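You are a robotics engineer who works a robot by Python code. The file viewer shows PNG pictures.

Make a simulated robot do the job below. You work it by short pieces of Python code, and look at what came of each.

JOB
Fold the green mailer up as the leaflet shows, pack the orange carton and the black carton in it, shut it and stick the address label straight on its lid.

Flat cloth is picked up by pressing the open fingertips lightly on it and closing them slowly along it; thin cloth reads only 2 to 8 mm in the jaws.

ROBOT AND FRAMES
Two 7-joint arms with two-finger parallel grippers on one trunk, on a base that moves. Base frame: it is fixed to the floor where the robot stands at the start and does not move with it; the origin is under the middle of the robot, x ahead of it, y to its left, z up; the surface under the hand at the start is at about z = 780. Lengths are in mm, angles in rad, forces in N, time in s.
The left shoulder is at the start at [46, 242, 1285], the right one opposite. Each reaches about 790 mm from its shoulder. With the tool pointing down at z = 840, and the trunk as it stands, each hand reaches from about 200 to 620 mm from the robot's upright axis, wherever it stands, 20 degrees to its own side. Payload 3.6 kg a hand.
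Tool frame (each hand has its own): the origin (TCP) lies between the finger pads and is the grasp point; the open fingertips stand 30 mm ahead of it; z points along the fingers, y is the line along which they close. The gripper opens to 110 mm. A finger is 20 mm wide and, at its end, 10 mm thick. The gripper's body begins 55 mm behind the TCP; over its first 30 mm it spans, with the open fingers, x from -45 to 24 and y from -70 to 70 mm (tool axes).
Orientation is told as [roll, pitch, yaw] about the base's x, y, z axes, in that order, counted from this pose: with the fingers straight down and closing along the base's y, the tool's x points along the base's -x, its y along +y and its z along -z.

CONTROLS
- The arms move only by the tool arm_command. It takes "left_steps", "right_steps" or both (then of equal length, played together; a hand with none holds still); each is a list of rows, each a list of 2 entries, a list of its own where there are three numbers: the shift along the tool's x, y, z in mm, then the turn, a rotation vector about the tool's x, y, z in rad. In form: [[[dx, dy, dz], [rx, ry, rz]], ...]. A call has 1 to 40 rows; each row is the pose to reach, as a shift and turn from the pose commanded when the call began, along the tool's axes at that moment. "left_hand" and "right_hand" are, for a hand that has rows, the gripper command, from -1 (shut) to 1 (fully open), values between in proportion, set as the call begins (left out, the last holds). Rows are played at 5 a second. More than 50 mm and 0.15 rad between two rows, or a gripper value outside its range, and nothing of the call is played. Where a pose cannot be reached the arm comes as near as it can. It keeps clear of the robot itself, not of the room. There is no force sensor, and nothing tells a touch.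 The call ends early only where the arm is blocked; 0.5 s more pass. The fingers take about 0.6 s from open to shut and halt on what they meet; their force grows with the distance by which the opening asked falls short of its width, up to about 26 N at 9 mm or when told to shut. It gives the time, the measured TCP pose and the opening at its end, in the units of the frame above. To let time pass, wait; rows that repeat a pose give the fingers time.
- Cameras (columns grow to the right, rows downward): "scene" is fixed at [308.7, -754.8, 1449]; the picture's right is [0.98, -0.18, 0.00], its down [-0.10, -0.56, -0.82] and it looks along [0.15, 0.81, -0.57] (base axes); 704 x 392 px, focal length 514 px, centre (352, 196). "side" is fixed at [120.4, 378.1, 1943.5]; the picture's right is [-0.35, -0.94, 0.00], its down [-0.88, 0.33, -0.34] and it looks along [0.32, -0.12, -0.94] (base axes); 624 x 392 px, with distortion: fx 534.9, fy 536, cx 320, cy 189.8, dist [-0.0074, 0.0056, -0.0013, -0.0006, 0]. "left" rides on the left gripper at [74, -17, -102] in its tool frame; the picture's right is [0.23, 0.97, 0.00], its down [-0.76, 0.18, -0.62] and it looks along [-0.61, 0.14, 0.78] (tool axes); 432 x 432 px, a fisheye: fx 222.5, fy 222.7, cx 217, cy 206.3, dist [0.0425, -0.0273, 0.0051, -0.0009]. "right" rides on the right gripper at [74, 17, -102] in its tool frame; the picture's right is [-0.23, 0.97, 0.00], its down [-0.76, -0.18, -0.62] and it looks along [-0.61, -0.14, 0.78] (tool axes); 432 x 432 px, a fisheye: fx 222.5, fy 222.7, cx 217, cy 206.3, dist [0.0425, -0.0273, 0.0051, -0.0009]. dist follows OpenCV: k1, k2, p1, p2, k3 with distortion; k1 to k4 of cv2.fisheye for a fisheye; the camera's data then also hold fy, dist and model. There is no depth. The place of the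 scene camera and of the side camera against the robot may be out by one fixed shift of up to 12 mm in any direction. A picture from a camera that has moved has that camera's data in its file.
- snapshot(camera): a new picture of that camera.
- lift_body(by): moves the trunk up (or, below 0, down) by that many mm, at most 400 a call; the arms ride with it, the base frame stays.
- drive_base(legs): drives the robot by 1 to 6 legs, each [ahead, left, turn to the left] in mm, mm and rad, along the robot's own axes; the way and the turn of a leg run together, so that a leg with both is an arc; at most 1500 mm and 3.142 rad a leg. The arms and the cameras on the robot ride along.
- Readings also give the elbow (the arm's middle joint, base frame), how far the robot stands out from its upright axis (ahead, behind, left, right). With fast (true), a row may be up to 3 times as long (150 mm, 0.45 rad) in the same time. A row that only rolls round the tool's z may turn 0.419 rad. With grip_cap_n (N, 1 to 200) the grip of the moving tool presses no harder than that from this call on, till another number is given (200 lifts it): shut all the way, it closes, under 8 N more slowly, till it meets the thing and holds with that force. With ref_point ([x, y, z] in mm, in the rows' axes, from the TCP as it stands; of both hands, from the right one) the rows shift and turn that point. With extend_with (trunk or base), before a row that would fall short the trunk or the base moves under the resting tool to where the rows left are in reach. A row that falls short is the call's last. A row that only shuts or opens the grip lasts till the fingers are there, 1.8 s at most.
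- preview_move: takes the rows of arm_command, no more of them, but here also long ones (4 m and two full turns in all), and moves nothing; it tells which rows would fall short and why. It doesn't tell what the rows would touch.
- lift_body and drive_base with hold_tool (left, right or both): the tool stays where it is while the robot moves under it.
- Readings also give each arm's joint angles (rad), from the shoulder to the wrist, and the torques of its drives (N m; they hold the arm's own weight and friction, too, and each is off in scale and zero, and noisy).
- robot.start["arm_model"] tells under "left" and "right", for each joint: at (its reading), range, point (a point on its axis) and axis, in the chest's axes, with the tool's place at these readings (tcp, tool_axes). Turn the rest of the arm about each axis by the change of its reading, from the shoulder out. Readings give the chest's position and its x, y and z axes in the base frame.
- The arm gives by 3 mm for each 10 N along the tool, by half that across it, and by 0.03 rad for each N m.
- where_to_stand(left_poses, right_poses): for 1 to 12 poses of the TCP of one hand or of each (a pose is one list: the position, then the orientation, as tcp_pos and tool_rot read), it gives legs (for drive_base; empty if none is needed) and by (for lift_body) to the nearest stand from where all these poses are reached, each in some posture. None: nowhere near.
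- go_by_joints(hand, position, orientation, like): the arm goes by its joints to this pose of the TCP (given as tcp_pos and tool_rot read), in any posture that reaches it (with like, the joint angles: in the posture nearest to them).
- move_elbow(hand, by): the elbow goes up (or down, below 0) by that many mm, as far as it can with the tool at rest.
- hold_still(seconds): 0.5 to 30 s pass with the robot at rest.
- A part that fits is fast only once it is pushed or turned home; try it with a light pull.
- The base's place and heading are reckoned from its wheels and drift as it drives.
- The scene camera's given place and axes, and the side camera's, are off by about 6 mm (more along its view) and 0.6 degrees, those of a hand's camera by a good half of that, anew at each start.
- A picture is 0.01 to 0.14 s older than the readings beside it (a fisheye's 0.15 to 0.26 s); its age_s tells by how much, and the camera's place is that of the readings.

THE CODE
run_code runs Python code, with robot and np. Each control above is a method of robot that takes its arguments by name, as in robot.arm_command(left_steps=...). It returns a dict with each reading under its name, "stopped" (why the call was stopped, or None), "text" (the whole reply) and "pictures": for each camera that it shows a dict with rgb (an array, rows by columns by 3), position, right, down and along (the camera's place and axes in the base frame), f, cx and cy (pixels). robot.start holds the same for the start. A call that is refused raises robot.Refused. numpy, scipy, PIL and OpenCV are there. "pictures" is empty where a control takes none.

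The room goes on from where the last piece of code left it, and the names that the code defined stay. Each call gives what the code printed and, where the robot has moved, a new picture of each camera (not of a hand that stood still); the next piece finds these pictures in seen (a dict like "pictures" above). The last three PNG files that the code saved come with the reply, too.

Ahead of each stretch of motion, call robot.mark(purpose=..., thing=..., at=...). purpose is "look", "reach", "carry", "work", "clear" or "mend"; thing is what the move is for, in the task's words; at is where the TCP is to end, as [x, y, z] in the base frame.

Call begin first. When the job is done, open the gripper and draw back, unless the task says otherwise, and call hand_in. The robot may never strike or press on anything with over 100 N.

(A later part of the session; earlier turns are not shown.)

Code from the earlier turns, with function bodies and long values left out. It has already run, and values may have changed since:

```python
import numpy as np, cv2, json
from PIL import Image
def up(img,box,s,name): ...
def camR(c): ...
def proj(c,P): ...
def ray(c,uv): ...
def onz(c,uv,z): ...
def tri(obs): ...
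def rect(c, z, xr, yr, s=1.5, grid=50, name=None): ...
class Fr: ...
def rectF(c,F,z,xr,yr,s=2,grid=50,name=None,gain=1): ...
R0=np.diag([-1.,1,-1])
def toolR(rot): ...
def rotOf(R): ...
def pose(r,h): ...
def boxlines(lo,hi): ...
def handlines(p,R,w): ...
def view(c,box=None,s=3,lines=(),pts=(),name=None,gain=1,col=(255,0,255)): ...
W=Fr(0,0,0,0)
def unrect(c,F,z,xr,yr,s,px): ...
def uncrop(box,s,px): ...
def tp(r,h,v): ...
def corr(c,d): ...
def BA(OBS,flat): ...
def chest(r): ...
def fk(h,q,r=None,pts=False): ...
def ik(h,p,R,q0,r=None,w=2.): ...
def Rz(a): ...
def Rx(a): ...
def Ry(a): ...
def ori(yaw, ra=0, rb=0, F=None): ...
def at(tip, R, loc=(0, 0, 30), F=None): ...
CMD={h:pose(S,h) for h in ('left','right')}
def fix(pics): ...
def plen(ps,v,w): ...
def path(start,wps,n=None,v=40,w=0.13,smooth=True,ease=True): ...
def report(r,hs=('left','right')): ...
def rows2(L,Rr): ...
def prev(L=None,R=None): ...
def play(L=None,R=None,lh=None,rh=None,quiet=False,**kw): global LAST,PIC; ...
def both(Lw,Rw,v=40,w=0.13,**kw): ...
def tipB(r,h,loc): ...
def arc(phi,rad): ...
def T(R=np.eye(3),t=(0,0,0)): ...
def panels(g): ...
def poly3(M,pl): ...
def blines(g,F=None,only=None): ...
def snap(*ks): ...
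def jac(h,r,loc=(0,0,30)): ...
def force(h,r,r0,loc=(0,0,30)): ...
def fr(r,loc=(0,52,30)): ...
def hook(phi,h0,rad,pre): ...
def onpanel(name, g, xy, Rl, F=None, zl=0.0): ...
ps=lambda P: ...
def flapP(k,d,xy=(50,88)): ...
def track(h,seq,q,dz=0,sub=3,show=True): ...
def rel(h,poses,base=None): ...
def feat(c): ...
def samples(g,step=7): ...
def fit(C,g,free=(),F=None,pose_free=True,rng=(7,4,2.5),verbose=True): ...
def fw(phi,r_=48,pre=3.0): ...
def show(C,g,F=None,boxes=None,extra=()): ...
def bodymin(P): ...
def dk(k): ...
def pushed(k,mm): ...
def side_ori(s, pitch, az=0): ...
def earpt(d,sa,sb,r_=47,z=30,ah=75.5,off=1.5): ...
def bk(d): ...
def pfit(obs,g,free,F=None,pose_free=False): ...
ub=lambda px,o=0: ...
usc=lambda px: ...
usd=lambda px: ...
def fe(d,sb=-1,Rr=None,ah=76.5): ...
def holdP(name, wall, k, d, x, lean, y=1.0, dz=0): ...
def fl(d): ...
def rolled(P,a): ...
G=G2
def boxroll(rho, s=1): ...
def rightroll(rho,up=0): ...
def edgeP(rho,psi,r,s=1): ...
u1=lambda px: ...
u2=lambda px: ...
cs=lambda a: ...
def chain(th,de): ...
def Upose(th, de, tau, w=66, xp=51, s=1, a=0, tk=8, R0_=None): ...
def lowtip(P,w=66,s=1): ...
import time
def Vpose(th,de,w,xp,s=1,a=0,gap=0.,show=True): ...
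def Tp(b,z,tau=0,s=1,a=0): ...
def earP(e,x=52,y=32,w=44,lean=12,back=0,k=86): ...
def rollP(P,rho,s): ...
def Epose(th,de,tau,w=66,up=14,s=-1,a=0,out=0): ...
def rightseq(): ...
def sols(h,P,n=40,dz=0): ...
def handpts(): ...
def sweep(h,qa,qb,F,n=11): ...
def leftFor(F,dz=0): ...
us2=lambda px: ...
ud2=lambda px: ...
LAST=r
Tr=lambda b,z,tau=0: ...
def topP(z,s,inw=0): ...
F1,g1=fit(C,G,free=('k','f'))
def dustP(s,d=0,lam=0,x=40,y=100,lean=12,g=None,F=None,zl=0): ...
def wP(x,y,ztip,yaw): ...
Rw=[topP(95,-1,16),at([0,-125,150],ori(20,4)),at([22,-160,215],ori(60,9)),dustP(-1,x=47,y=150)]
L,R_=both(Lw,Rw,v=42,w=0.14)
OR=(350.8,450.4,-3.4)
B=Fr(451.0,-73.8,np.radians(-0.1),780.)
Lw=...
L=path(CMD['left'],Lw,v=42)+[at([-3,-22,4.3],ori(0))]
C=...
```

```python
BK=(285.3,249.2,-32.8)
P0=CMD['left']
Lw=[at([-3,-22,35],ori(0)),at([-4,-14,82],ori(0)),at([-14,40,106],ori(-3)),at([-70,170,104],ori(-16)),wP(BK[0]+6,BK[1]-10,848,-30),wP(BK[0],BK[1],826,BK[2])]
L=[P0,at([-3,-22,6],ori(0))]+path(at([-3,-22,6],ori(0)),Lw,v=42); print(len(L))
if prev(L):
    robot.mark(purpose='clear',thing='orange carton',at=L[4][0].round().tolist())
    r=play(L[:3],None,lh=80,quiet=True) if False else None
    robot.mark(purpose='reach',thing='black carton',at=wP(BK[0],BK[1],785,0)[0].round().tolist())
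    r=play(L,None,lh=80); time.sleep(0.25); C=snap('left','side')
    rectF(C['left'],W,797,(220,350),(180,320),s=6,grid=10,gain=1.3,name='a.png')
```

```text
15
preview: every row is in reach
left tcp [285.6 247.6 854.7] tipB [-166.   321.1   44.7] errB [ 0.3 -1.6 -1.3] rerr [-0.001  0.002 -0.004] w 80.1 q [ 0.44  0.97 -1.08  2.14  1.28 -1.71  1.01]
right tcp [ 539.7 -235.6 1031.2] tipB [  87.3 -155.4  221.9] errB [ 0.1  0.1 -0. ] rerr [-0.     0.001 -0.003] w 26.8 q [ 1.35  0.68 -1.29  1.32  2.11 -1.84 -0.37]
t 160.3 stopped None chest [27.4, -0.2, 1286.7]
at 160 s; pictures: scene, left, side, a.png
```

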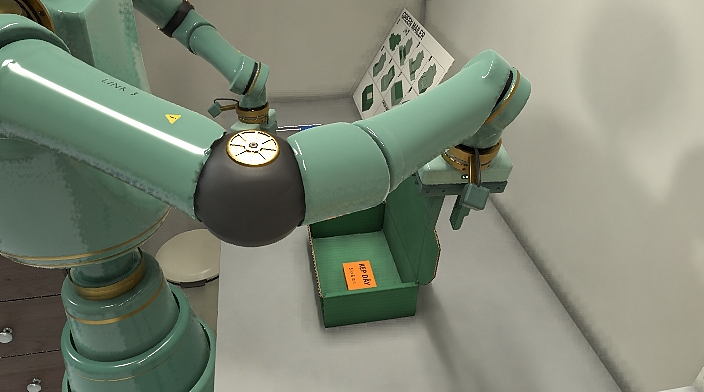

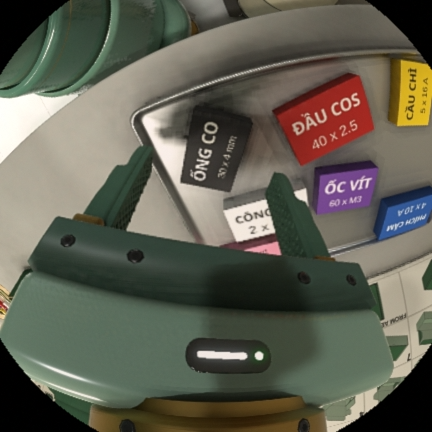

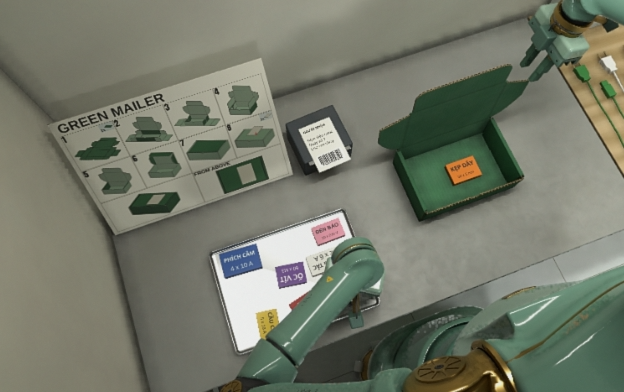

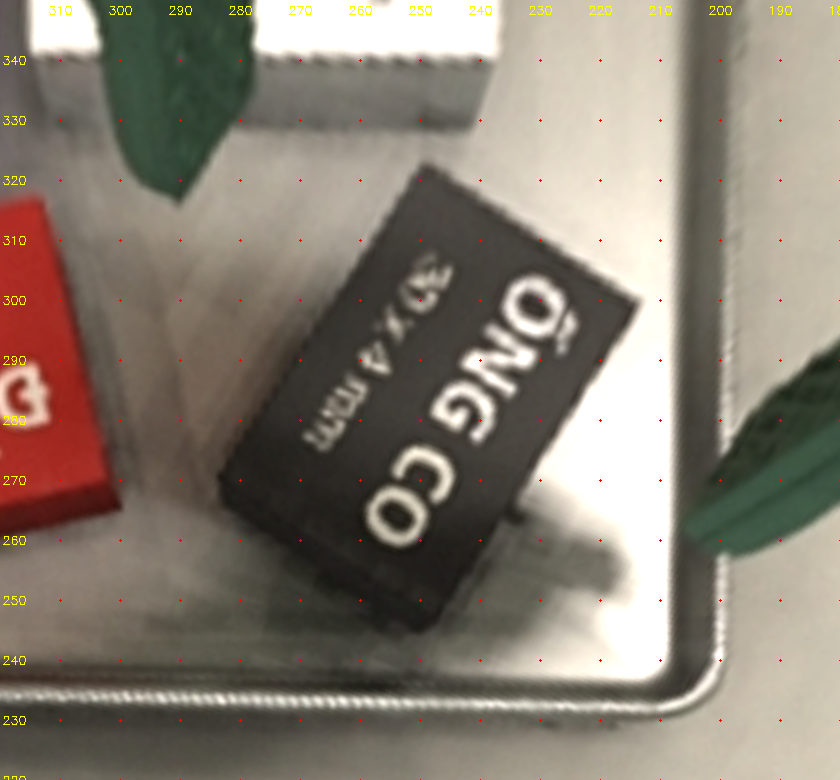

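```python
BK=(283.0,250.9,-32.9)
L=[wP(BK[0],BK[1],z,BK[2]) for z in (820,806,793,786.5,785.5)]
r=play(L,None,lh=53,quiet=True)
r=play([L[-1]],None,lh=0,grip_cap_n=15)
zt=tipB(LAST,'left',(0,0,30))[2]
if 38<r['left_width']<46:
    Lw=[wP(284,250,815,-32.9),wP(312,222,866,-26),at([-60,175,108],ori(-12)),at([-12,85,106],ori(-2)),at([-4,58,78],ori(0)),at([-3,55,30],ori(0)),at([-3,55,10],ori(0))]
    L=path(CMD['left'],Lw,v=42)+[at([-3,55,zt+1.3],ori(0))]; print(len(L))
    for P in L: print(B.l(P[0]+P[1]@[0,0,30]).round(0),end=' ')
    if prev(L):
        robot.mark(purpose='carry',thing='black carton',at=L[-1][0].round().tolist())
        r=play(L); time.sleep(0.2); C=snap('left'); view(C['left'],None,2,name='a.png',gain=1.4)
```

```text
left tcp [283.5 250.3 813.9] tipB [-168.1  323.7    3.9] errB [ 0.5 -0.6 -1.6] rerr [-0.003  0.001 -0.005] w 42.9 q [ 0.39  0.93 -1.09  2.02  1.17 -1.59  0.92]
right tcp [ 539.6 -235.5 1031.4] tipB [  87.2 -155.3  222.1] errB [0.  0.2 0.2] rerr [-0.     0.001 -0.003] w 26.8 q [ 1.35  0.68 -1.29  1.32  2.11 -1.84 -0.37]
t 163.0 stopped None chest [27.2, -0.1, 1286.7]
14
[-168.  324.   32.] [-156.  313.   66.] [-137.  292.   88.] [-118.  267.   96.] [-97. 235. 103.] [-76. 202. 107.] [-56. 169. 108.] [-37. 135. 108.] [-19. 102. 107.] [-8. 72. 99.] [-4. 57. 66.] [-3. 55. 28.] [-3. 55. 10.] [-3. 55.  5.] preview: every row is in reach
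left tcp [448.6 -20.6 814.2] tipB [-2.6 53.   4.2] errB [ 0.5 -1.8 -1. ] rerr [-0.006  0.003 -0.002] w 42.9 q [ 0.86 -0.04 -1.22  0.99  1.24 -1.68  1.47]
right tcp [ 539.8 -235.6 1031.3] tipB [  87.4 -155.4  222. ] errB [0.2 0.1 0.1] rerr [-0.     0.001 -0.003] w 26.8 q [ 1.35  0.68 -1.29  1.32  2.11 -1.84 -0.37]
t 166.1 stopped None chest [27.5, -0.2, 1286.9]
at 166 s; pictures: scene, left, side, a.png
```

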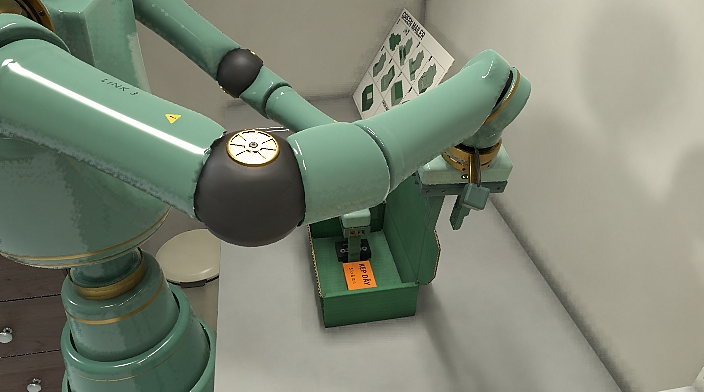

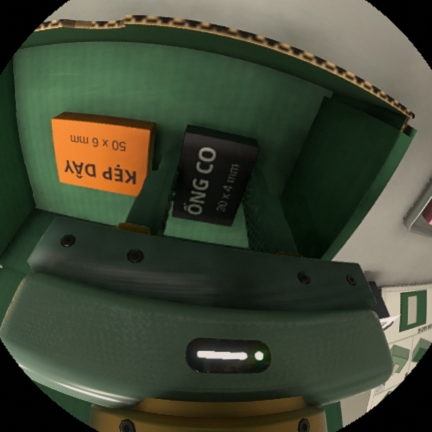

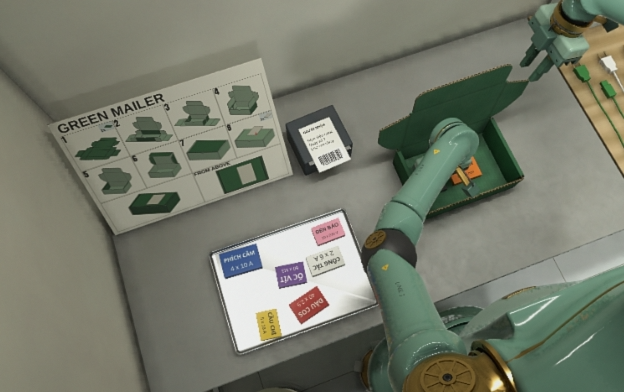

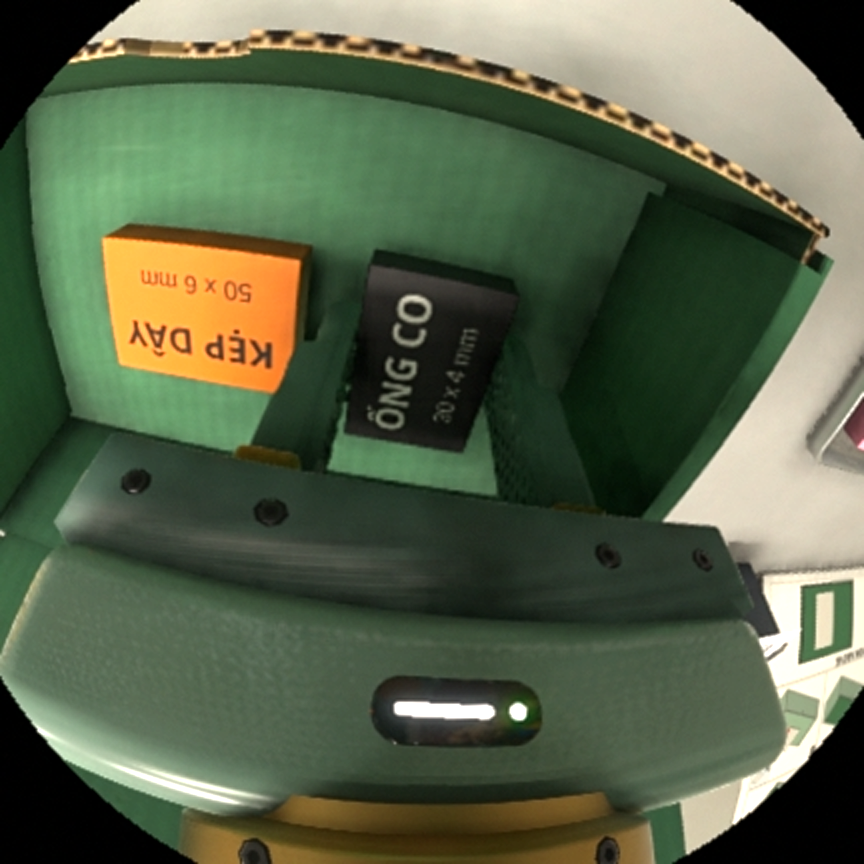

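```python
def dseq(s,lean=12):
    return [dustP(s,x=47,y=150,lean=lean),dustP(s,lean=lean)]+[dustP(s,d=d,lean=lean) for d in (32,64,96)]+[dustP(s,d=96,lam=l,lean=lean) for l in (18,36,54)]
Lw=[at([-3,55,35],ori(0)),at([-3,64,82],ori(0)),at([0,105,130],ori(-15,-3)),at([22,160,212],ori(-58,-9))]
o=track('left',Lw+dseq(1),np.array(LAST['left_joint angles']))
print()
o=track('right',dseq(-1),np.array(LAST['right_joint angles']))
prev(Lw+dseq(1),[CMD['right']]*4+dseq(-1))
for P in dseq(1): print(B.l(P[0]+P[1]@[0,0,30]).round(0),B.l(P[0]+P[1]@[95,-17,-102]).round(0))
```

```text
[ 0.88 -0.01 -1.21  1.12  1.31 -1.81  1.57] 0.0 elb [ 279.  212. 1076.] wr [ 448.  -19. 1035.]
    [ 0.92  0.06 -1.18  1.29  1.45 -1.99  1.71] 0.0 elb [ 289.  232. 1087.] wr [ 448.  -10. 1082.]
    [ 0.96  0.22 -1.13  1.51  1.62 -2.09  1.53] 0.0 elb [ 295.  285. 1100.] wr [ 451.   43. 1130.]
    [ 1.03  0.39 -0.96  1.65  1.89 -2.23  0.79] 0.0 elb [ 300.  338. 1128.] wr [ 473.  121. 1209.]
    [ 1.1   0.21 -0.81  1.25  1.85 -2.27  0.  ] 0.0 elb [ 322.  287. 1142.] wr [ 550.  126. 1217.]
    [ 1.02  0.18 -0.8   1.2   1.68 -2.14 -0.13] 0.0 elb [ 310.  277. 1118.] wr [ 547.  119. 1167.]
    [ 0.95  0.25 -0.86  1.44  1.61 -2.12  0.55] 0.0 elb [ 295.  297. 1102.] wr [ 502.  106. 1169.]
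    [ 0.94  0.22 -0.93  1.54  1.53 -2.17  1.26] 0.0 elb [ 293.  288. 1097.] wr [ 470.   71. 1171.]
    [ 0.98  0.13 -1.01  1.48  1.52 -2.28  1.94] 0.0 elb [ 302.  256. 1104.] wr [ 462.   25. 1172.]
    [ 0.83  0.24 -1.15  1.82  1.11 -2.16  2.04] 0.0 elb [ 268.  289. 1068.] wr [ 367.   25. 1135.]
    [ 0.75  0.31 -1.39  1.94  0.61 -2.    2.16] 0.0 elb [ 241.  310. 1049.] wr [ 287.   25. 1071.]
    [ 0.69  0.31 -1.65  1.83  0.12 -1.91  2.38] 0.0 elb [ 222.  310. 1035.] wr [231.  25. 985.]

    [ 1.35  0.68 -1.29  1.33  2.11 -1.84 -0.37] 0.0 elb [ 297. -417. 1216.] wr [ 549. -274. 1217.]
    [ 1.25  0.65 -1.29  1.29  2.   -1.74 -0.44] 0.0 elb [ 295. -408. 1191.] wr [ 547. -267. 1167.]
    [ 1.25  0.75 -1.36  1.55  1.86 -1.6   0.23] 0.0 elb [ 277. -435. 1196.] wr [ 501. -254. 1169.]
    [ 1.29  0.75 -1.44  1.71  1.72 -1.6   0.98] 0.0 elb [ 279. -435. 1202.] wr [ 470. -219. 1171.]
    [ 1.35  0.66 -1.53  1.72  1.69 -1.69  1.71] 0.0 elb [ 300. -410. 1210.] wr [ 462. -172. 1172.]
    [ 1.21  0.78 -1.58  2.06  1.17 -1.63  1.99] 0.0 elb [ 267. -440. 1183.] wr [ 366. -172. 1135.]
    [ 1.01  0.81 -1.68  2.18  0.58 -1.66  2.23] 0.0 elb [ 235. -448. 1142.] wr [ 287. -172. 1071.]
    [ 0.82  0.76 -1.81  2.06  0.02 -1.72  2.48] 0.0 elb [ 209. -437. 1101.] wr [ 231. -172.  985.]
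preview: every row is in reach
[ 87. 154. 222.] [ 76. 275. 332.]
[ 84. 148. 172.] [ 73. 268. 282.]
[ 63. 141. 173.] [ -9. 234. 287.]
[ 48. 125. 174.] [-61. 163. 290.]
[ 44. 103. 174.] [-67.  74. 290.]
[ 14. 103. 159.] [-128.   74.  234.]
[ -9. 103. 135.] [-168.   74.  163.]
[-24. 103. 105.] [-183.   74.   82.]
at 166 s; pictures: scene, side
```

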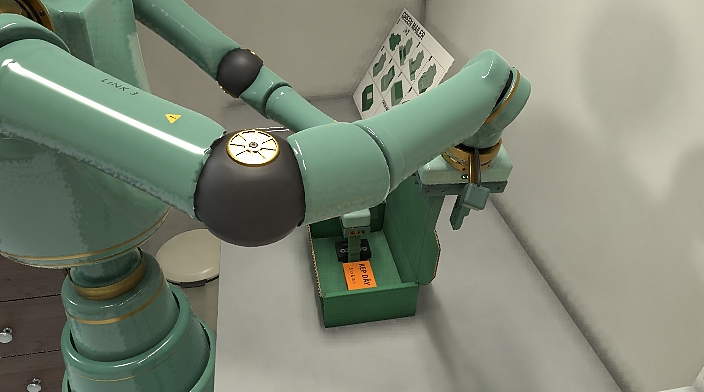

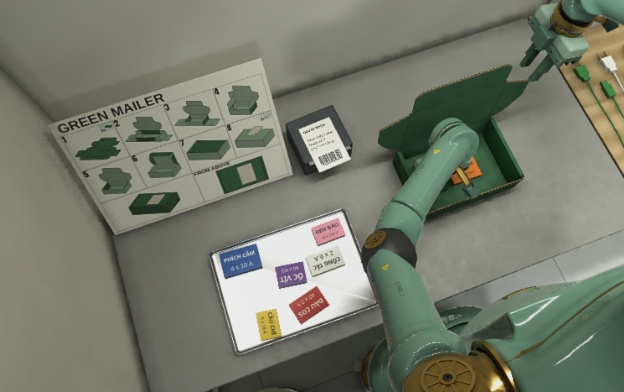

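```python
P0=CMD['left']; P1=(P0[0]+[0,0,1.5],P0[1])
L=[P0,P1]+path(P1,Lw+[dustP(1,x=47,y=150)],v=42,w=0.14); print(len(L))
for P in L: print(B.l(P[0]+P[1]@[0,0,30]).round(0),end=' ')
if prev(L):
    robot.mark(purpose='reach',thing='left dust flap of the lid',at=dustP(1)[0].round().tolist())
    r=play(L,None,lh=52); time.sleep(0.25)
    C=snap('scene','side','right','left')
    F1,g1=fit(C,G,free=('k','f','lid'))
    show(C,G,B,boxes={'scene':(220,72,520,372),'side':(344,20,584,245)})
```

```text
17
[-3. 55.  5.] [-3. 55.  7.] [-3. 55. 34.] [-3. 61. 73.] [ -2.  76. 102.] [ -1.  99. 124.] [  2. 114. 142.] [  4. 128. 160.] [  7. 140. 177.] [ 11. 150. 192.] [ 15. 157. 204.] [ 21. 160. 211.] [ 29. 160. 215.] [ 41. 159. 218.] [ 58. 158. 220.] [ 77. 156. 222.] [ 87. 154. 222.] preview: every row is in reach
left tcp [ 539.6   85.7 1029.3] tipB [ 86.5 153.2 220.1] errB [-0.1 -1.1 -2. ] rerr [-0.007  0.006  0.002] w 52.4 q [ 1.09  0.21 -0.79  1.25  1.84 -2.27 -0.  ]
right tcp [ 539.8 -235.6 1031.3] tipB [  87.4 -155.4  222. ] errB [0.2 0.1 0.1] rerr [-0.     0.001 -0.003] w 26.8 q [ 1.34  0.67 -1.29  1.32  2.11 -1.84 -0.37]
t 170.3 stopped None chest [27.3, -0.2, 1287.1]
fit [450.3 -72.9] -0.11 shift [-0.7  0.8] {'k': np.float64(84.9), 'f': np.float64(89.1), 'lid': np.float64(3.4)} rms 1.11 {'base': 133, 'f': 133, 'k': 15, 'efr': 22, 'efl': 22, 'ekr': 13, 'sl': 63, 'sr': 93, 'dl': 24, 'dr': 34, 'ekl': 9, 'tr': 22, 'ir': 1, 'lid': 10, 'tuck': 36, 'tl': 4, 'il': 1}
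at 170 s; pictures: scene, left, side, a.png, b.png
```

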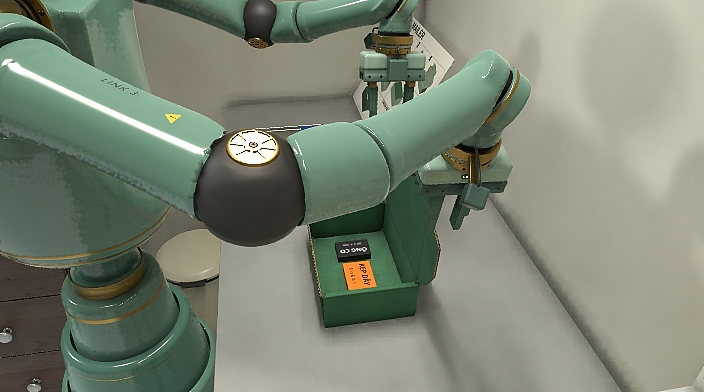

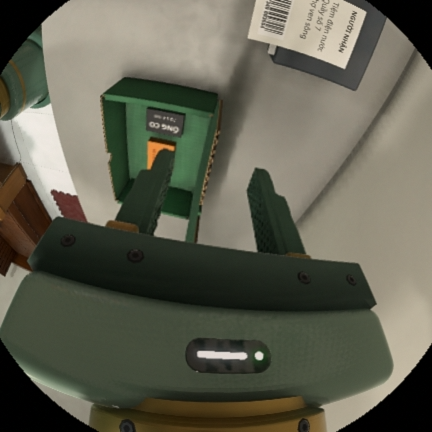

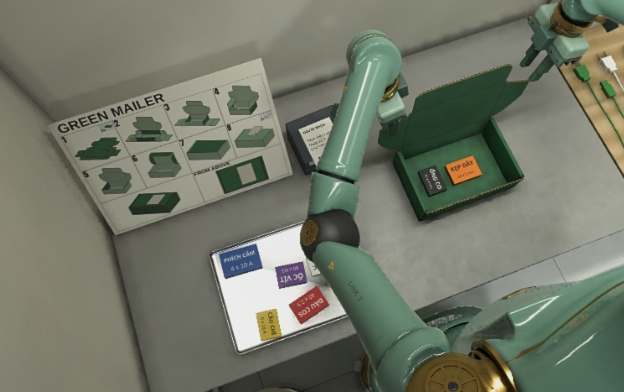

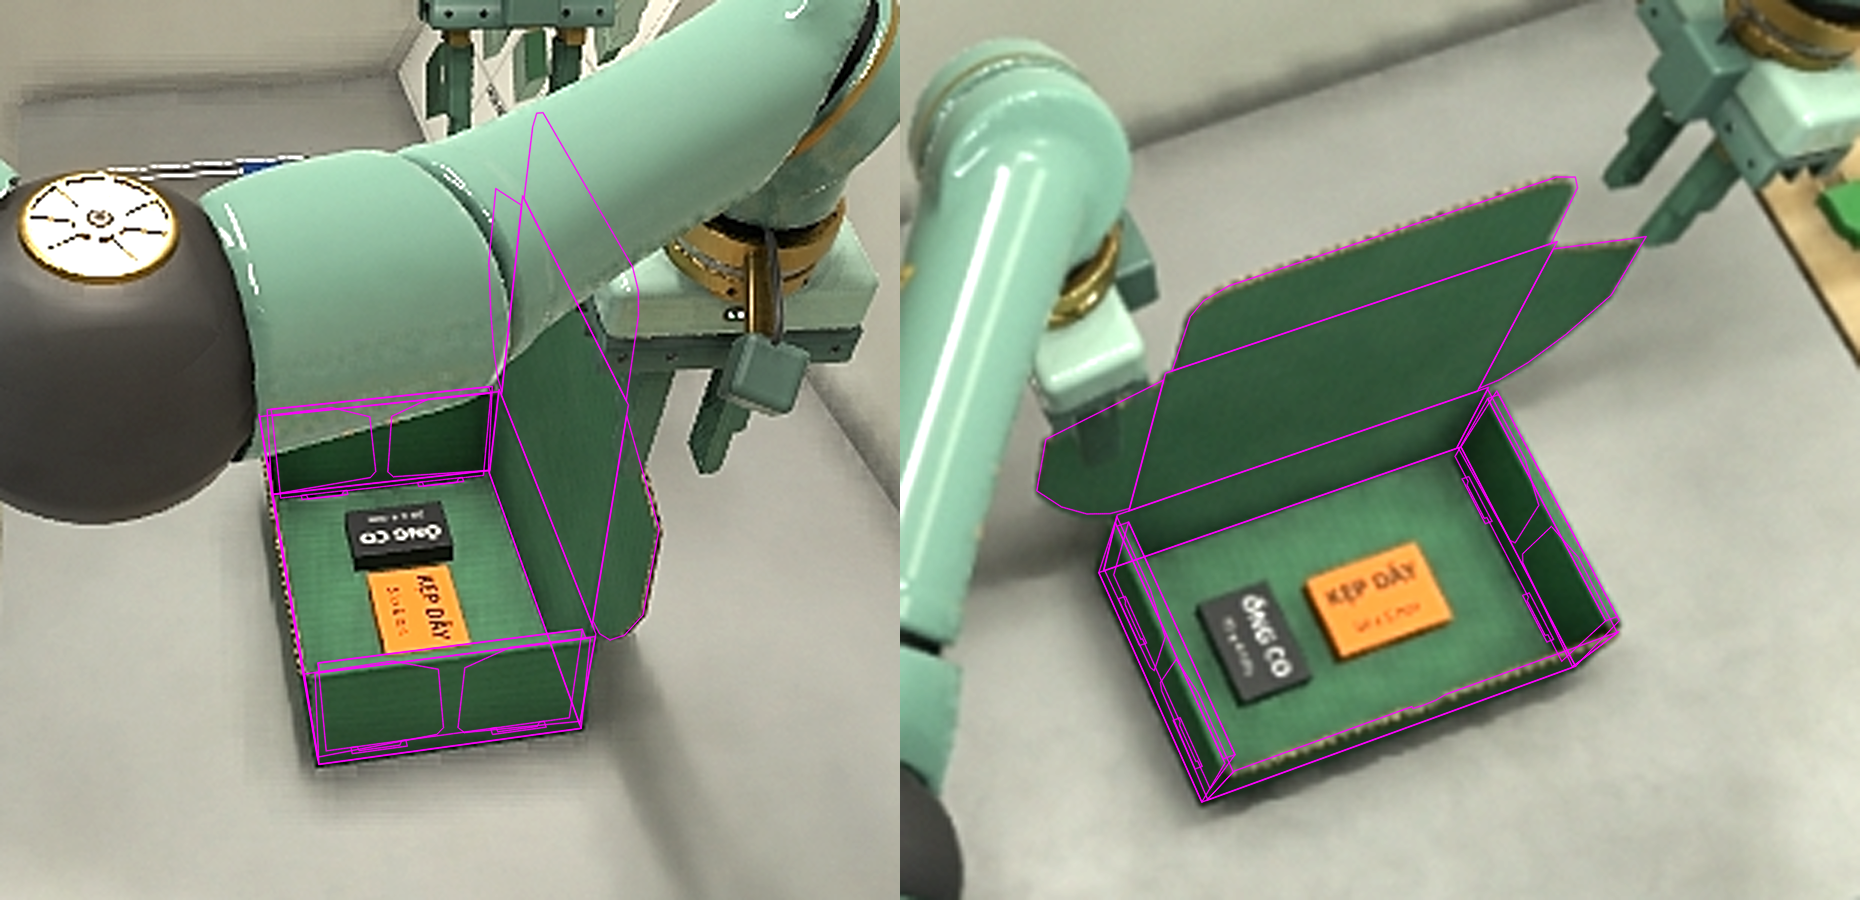

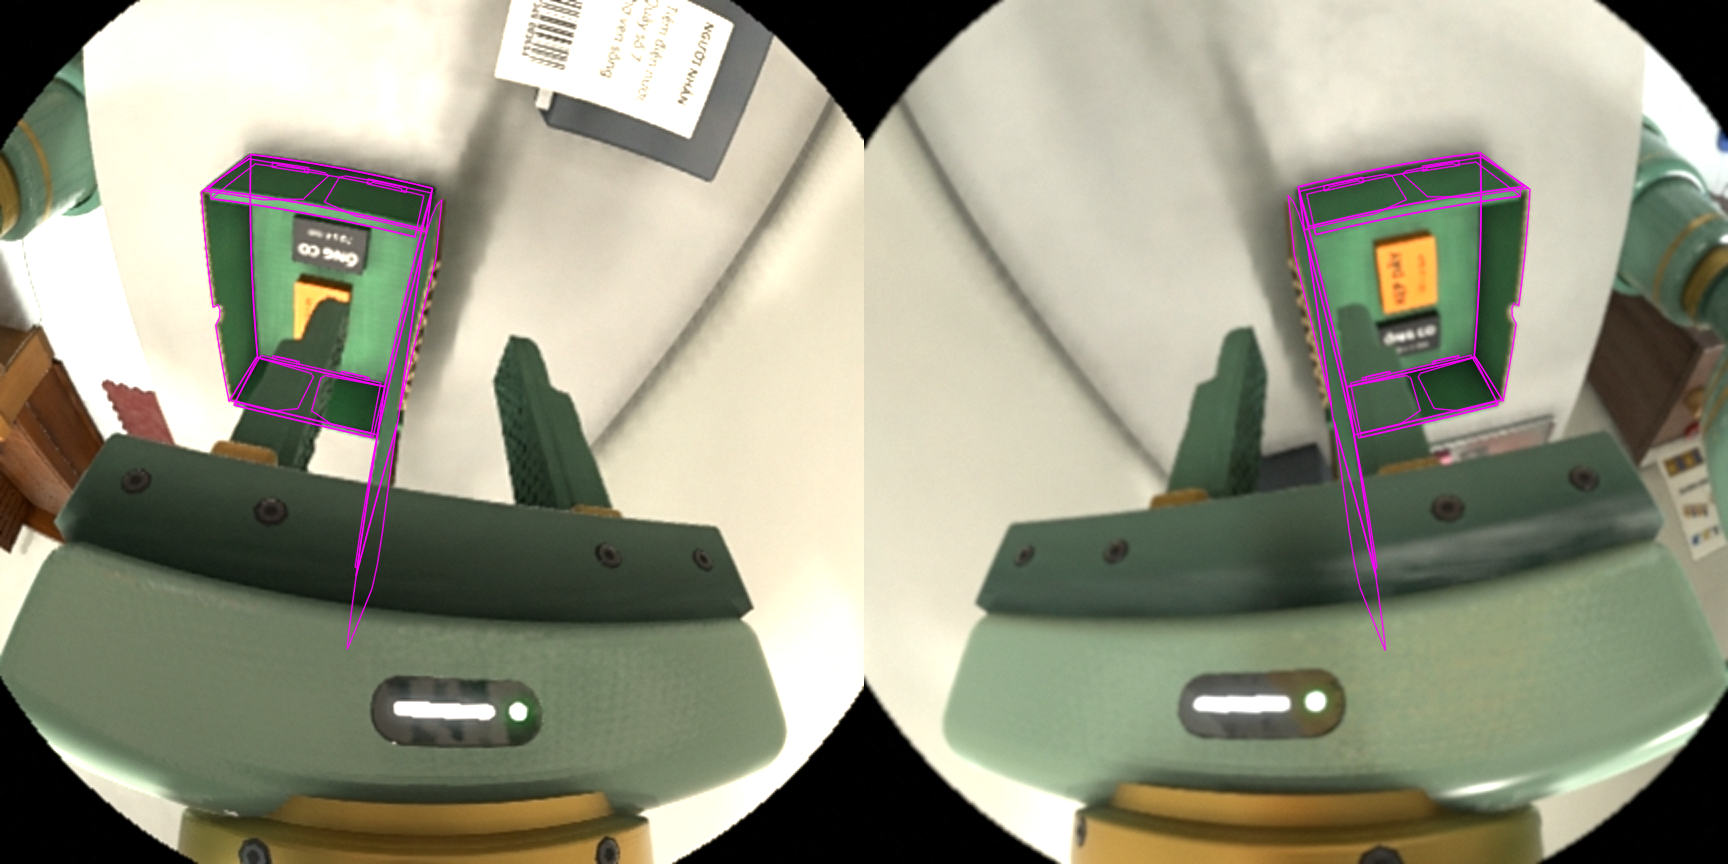

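```python
def dP(s,d=0,lam=0,x=40,y=102,k=None,zl=0): return dustP(s,d,lam,x,y,lean=12,g=dict(G,k=k or G['k']),zl=zl)
eL=np.array([0,1.0,1.5])
def cl(P): return (P[0]+eL,P[1])
L=[cl(dP(1,x=x,y=y)) for x,y in ((45,138),(42,116),(40,104),(40,102))]; R_=[dP(-1,x=x,y=y) for x,y in ((45,138),(42,116),(40,104),(40,102))]
r=play(L,R_,lh=22,rh=22,quiet=True)
r=play([L[-1]],[R_[-1]],lh=0,rh=0,grip_cap_n=18)
if 0.8<r['left_width']<4 and 0.8<r['right_width']<4:
    ds=[5,13,21,29,37,45,53,61,69,77,85,92,97]
    L=[cl(dP(1,d)) for d in ds]; R_=[dP(-1,d) for d in ds]
    if prev(L,R_):
        robot.mark(purpose='work',thing='dust flaps of the lid',at=L[-1][0].round().tolist())
        r=play(L,R_); time.sleep(0.25)
        C=snap('scene','side','right','left')
        show(C,dict(G,dl=97,dr=97),B,boxes={'scene':(220,72,520,372),'side':(344,20,584,245)})
```

```text
left tcp [538.2  80.8 984. ] tipB [ 85.2 148.3 174.7] errB [ 1.2  0.  -0.8] rerr [-0.007  0.003  0.001] w 2.0 q [ 1.    0.17 -0.76  1.19  1.68 -2.17 -0.13]
right tcp [ 536.4 -227.2  982.3] tipB [  84. -147.  173.] errB [-0.1  0.5 -1. ] rerr [-0.001  0.001  0.002] w 2.2 q [ 1.25  0.64 -1.29  1.28  2.   -1.74 -0.44]
t 173.3 stopped None chest [27.4, -0.2, 1286.9]
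preview: every row is in reach
left tcp [491.2  28.3 986.4] tipB [ 44.5 102.8 176.8] errB [ 0.1 -0.7 -1. ] rerr [-0.004  0.001  0.002] w 2.3 q [ 0.97  0.12 -0.98  1.48  1.52 -2.31  1.96]
right tcp [ 491.2 -176.7  986.2] tipB [  44.9 -103.6  176.6] errB [ 0.4 -1.   0.3] rerr [-0.002  0.001  0.005] w 2.2 q [ 1.36  0.65 -1.54  1.71  1.7  -1.7   1.72]
t 176.4 stopped None chest [27.5, -0.2, 1286.7]
at 176 s; pictures: scene, right, left, side, a.png, b.png
```

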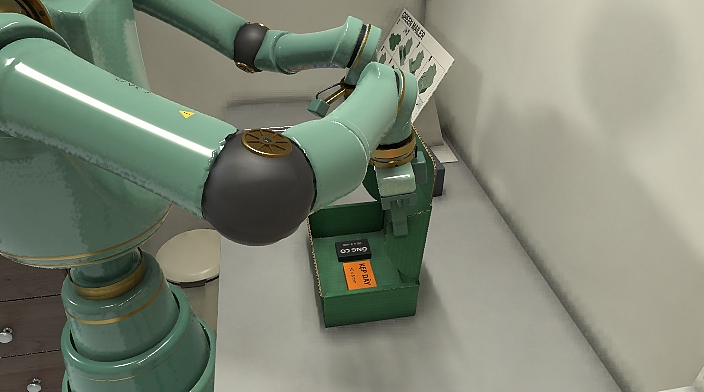

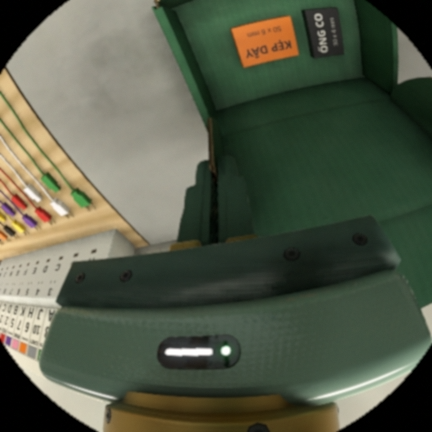

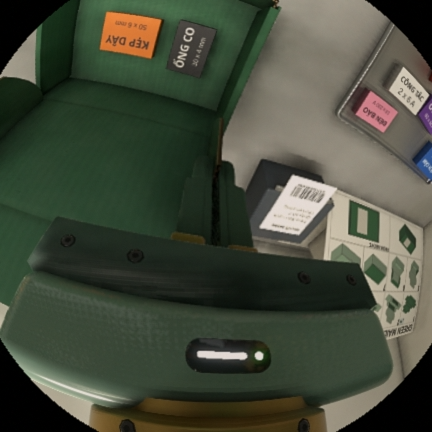

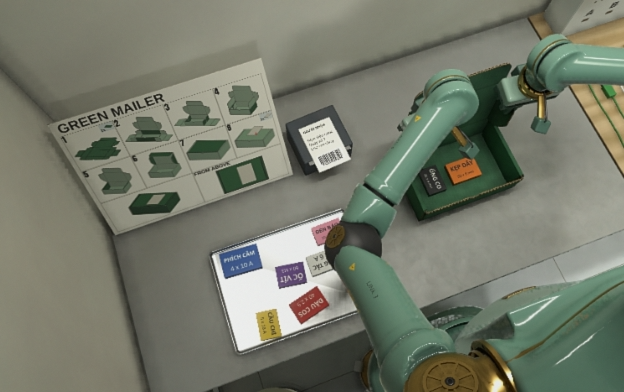

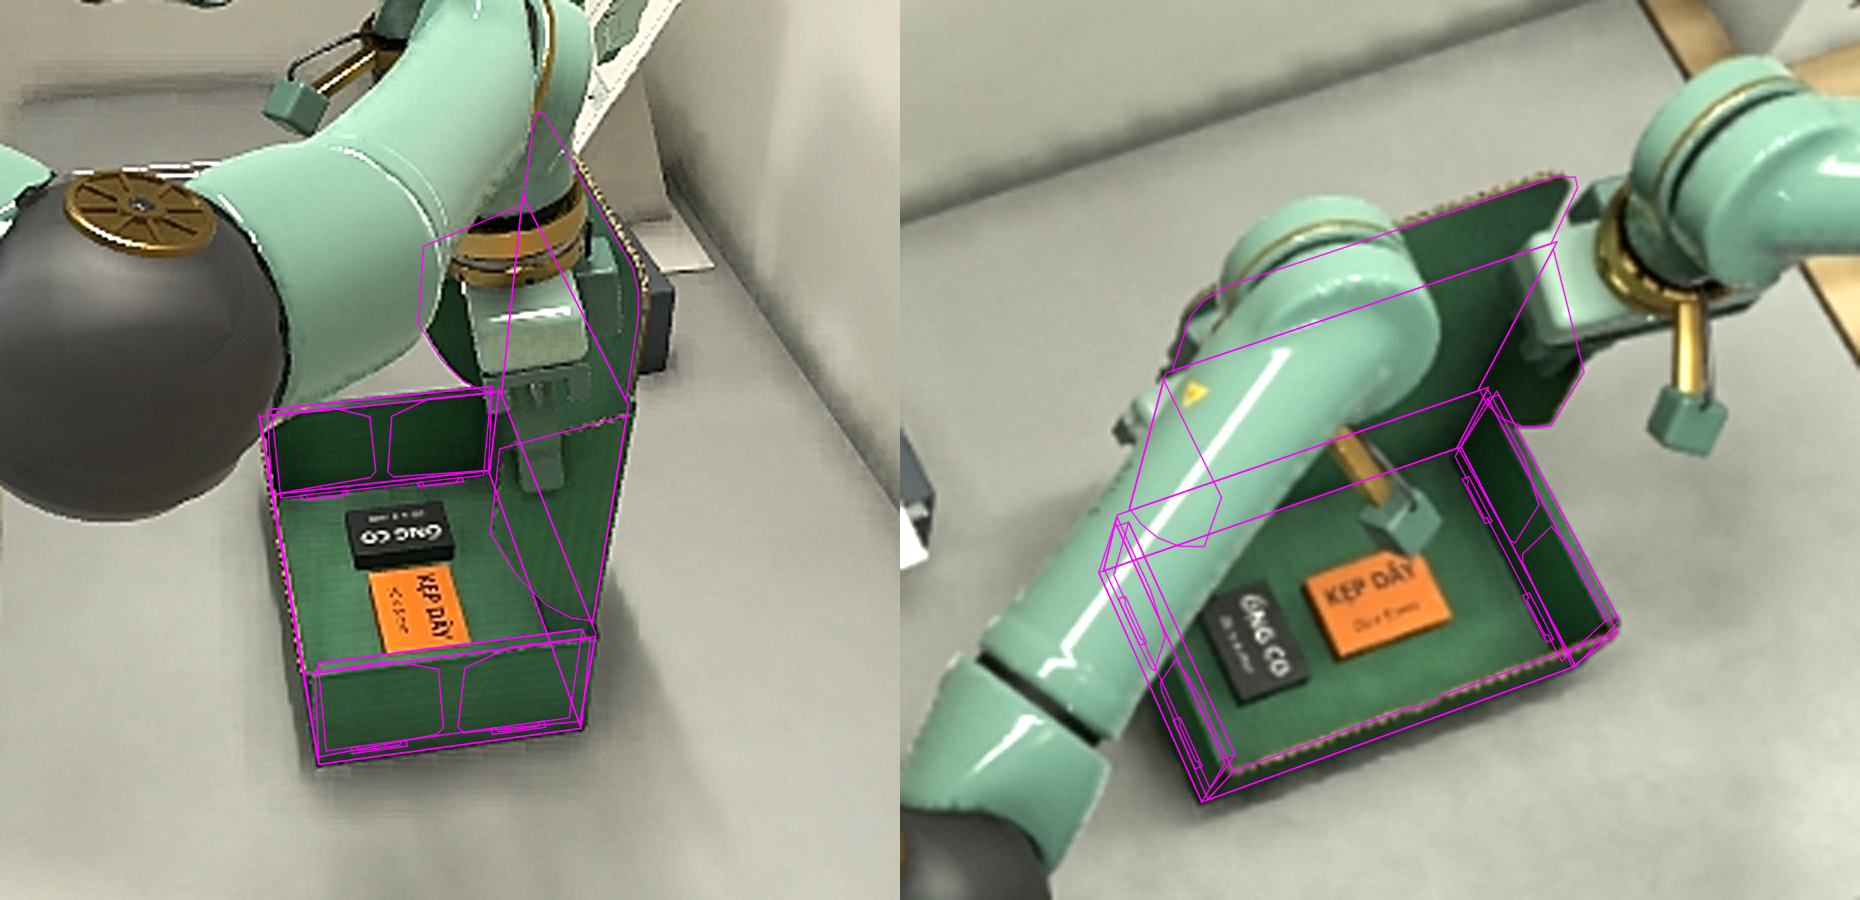

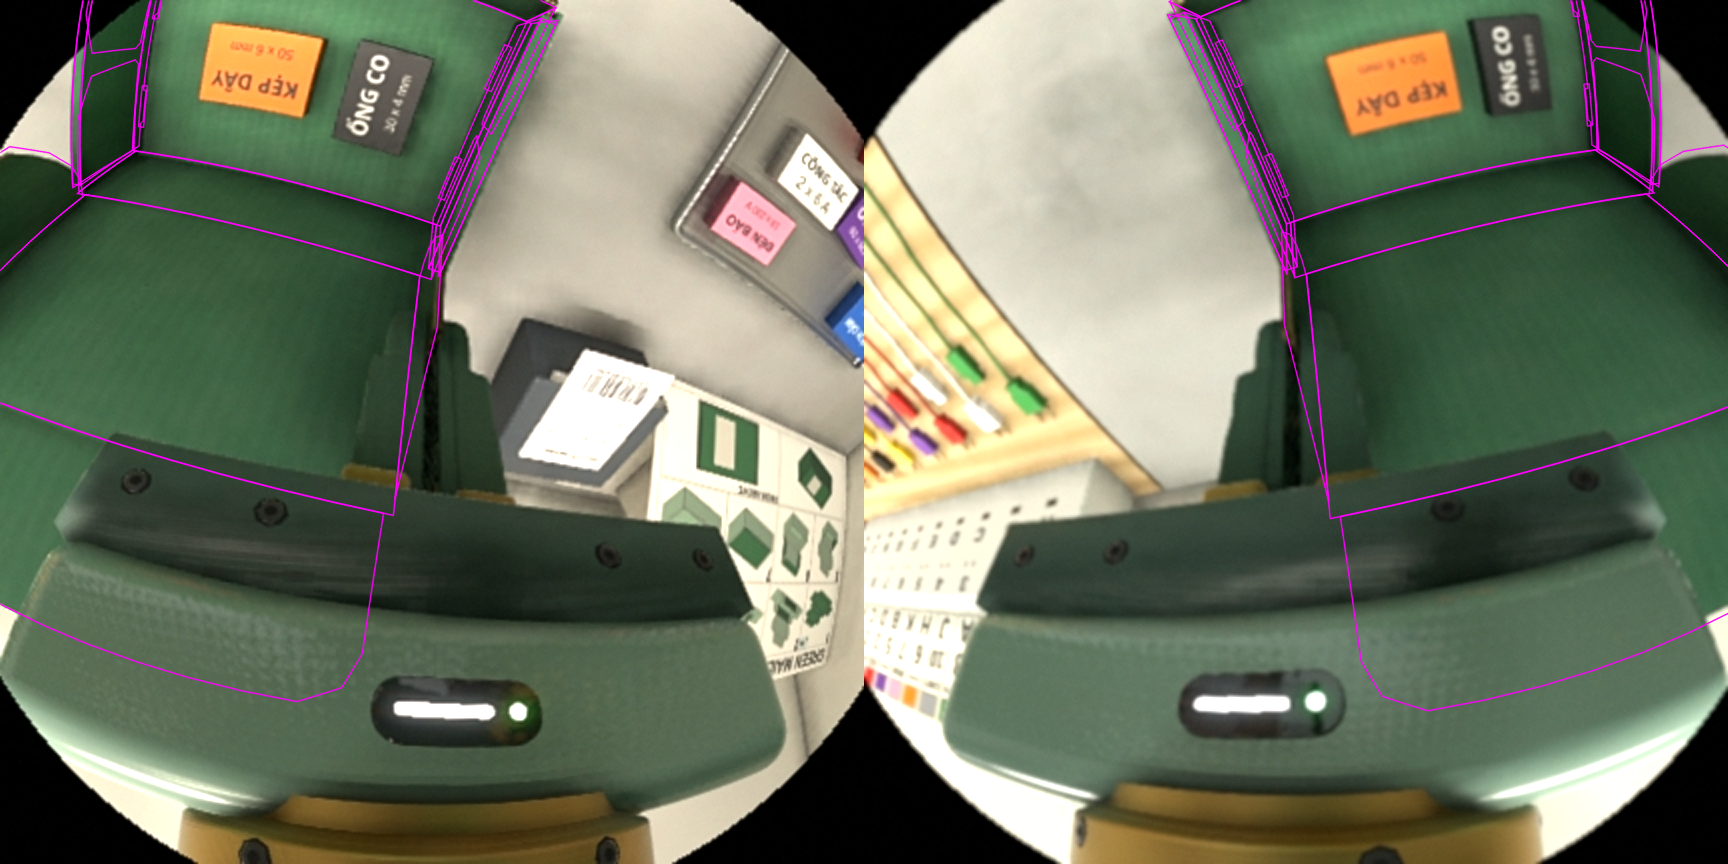

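```python
ls=[3,9,16,23,30,36.5,42,45.5]
kk=lambda l:G['k']+(88.5-G['k'])*l/45.5
L=[cl(dP(1,97,l,k=kk(l))) for l in ls]; R_=[dP(-1,97,l,k=kk(l)) for l in ls]
RET_L=cl(dP(1,92,45.5,x=48,y=138,k=88.5)); RET_R=dP(-1,92,45.5,x=48,y=138,k=88.5)
if prev(L+[RET_L],R_+[RET_R]):
    robot.mark(purpose='work',thing='lid of the mailer',at=L[-1][0].round().tolist())
    r=play(L,R_); time.sleep(0.25)
    C=snap('scene','side','right','left')
    G.update(dl=97,dr=97,lid=45.5,k=88.5)
    show(C,G,B,boxes={'scene':(200,92,500,392),'side':(364,50,604,275)})
```

```text
preview: every row is in reach
left tcp [402.8  27.9 915.3] tipB [-23.6 102.2 118.5] errB [-0.5 -1.2 -1.1] rerr [-0.005  0.001 -0.005] w 2.3 q [ 0.67  0.32 -1.51  1.91  0.26 -1.92  2.26]
right tcp [ 401.  -175.7  914.7] tipB [ -24.9 -102.7  118. ] errB [-1.9 -0.1 -0.2] rerr [-0.    -0.006  0.003] w 2.1 q [ 0.91  0.78 -1.8   2.14  0.23 -1.72  2.43]
t 178.5 stopped None chest [27.0, -0.1, 1286.8]
at 178 s; pictures: scene, right, left, side, a.png, b.png
```

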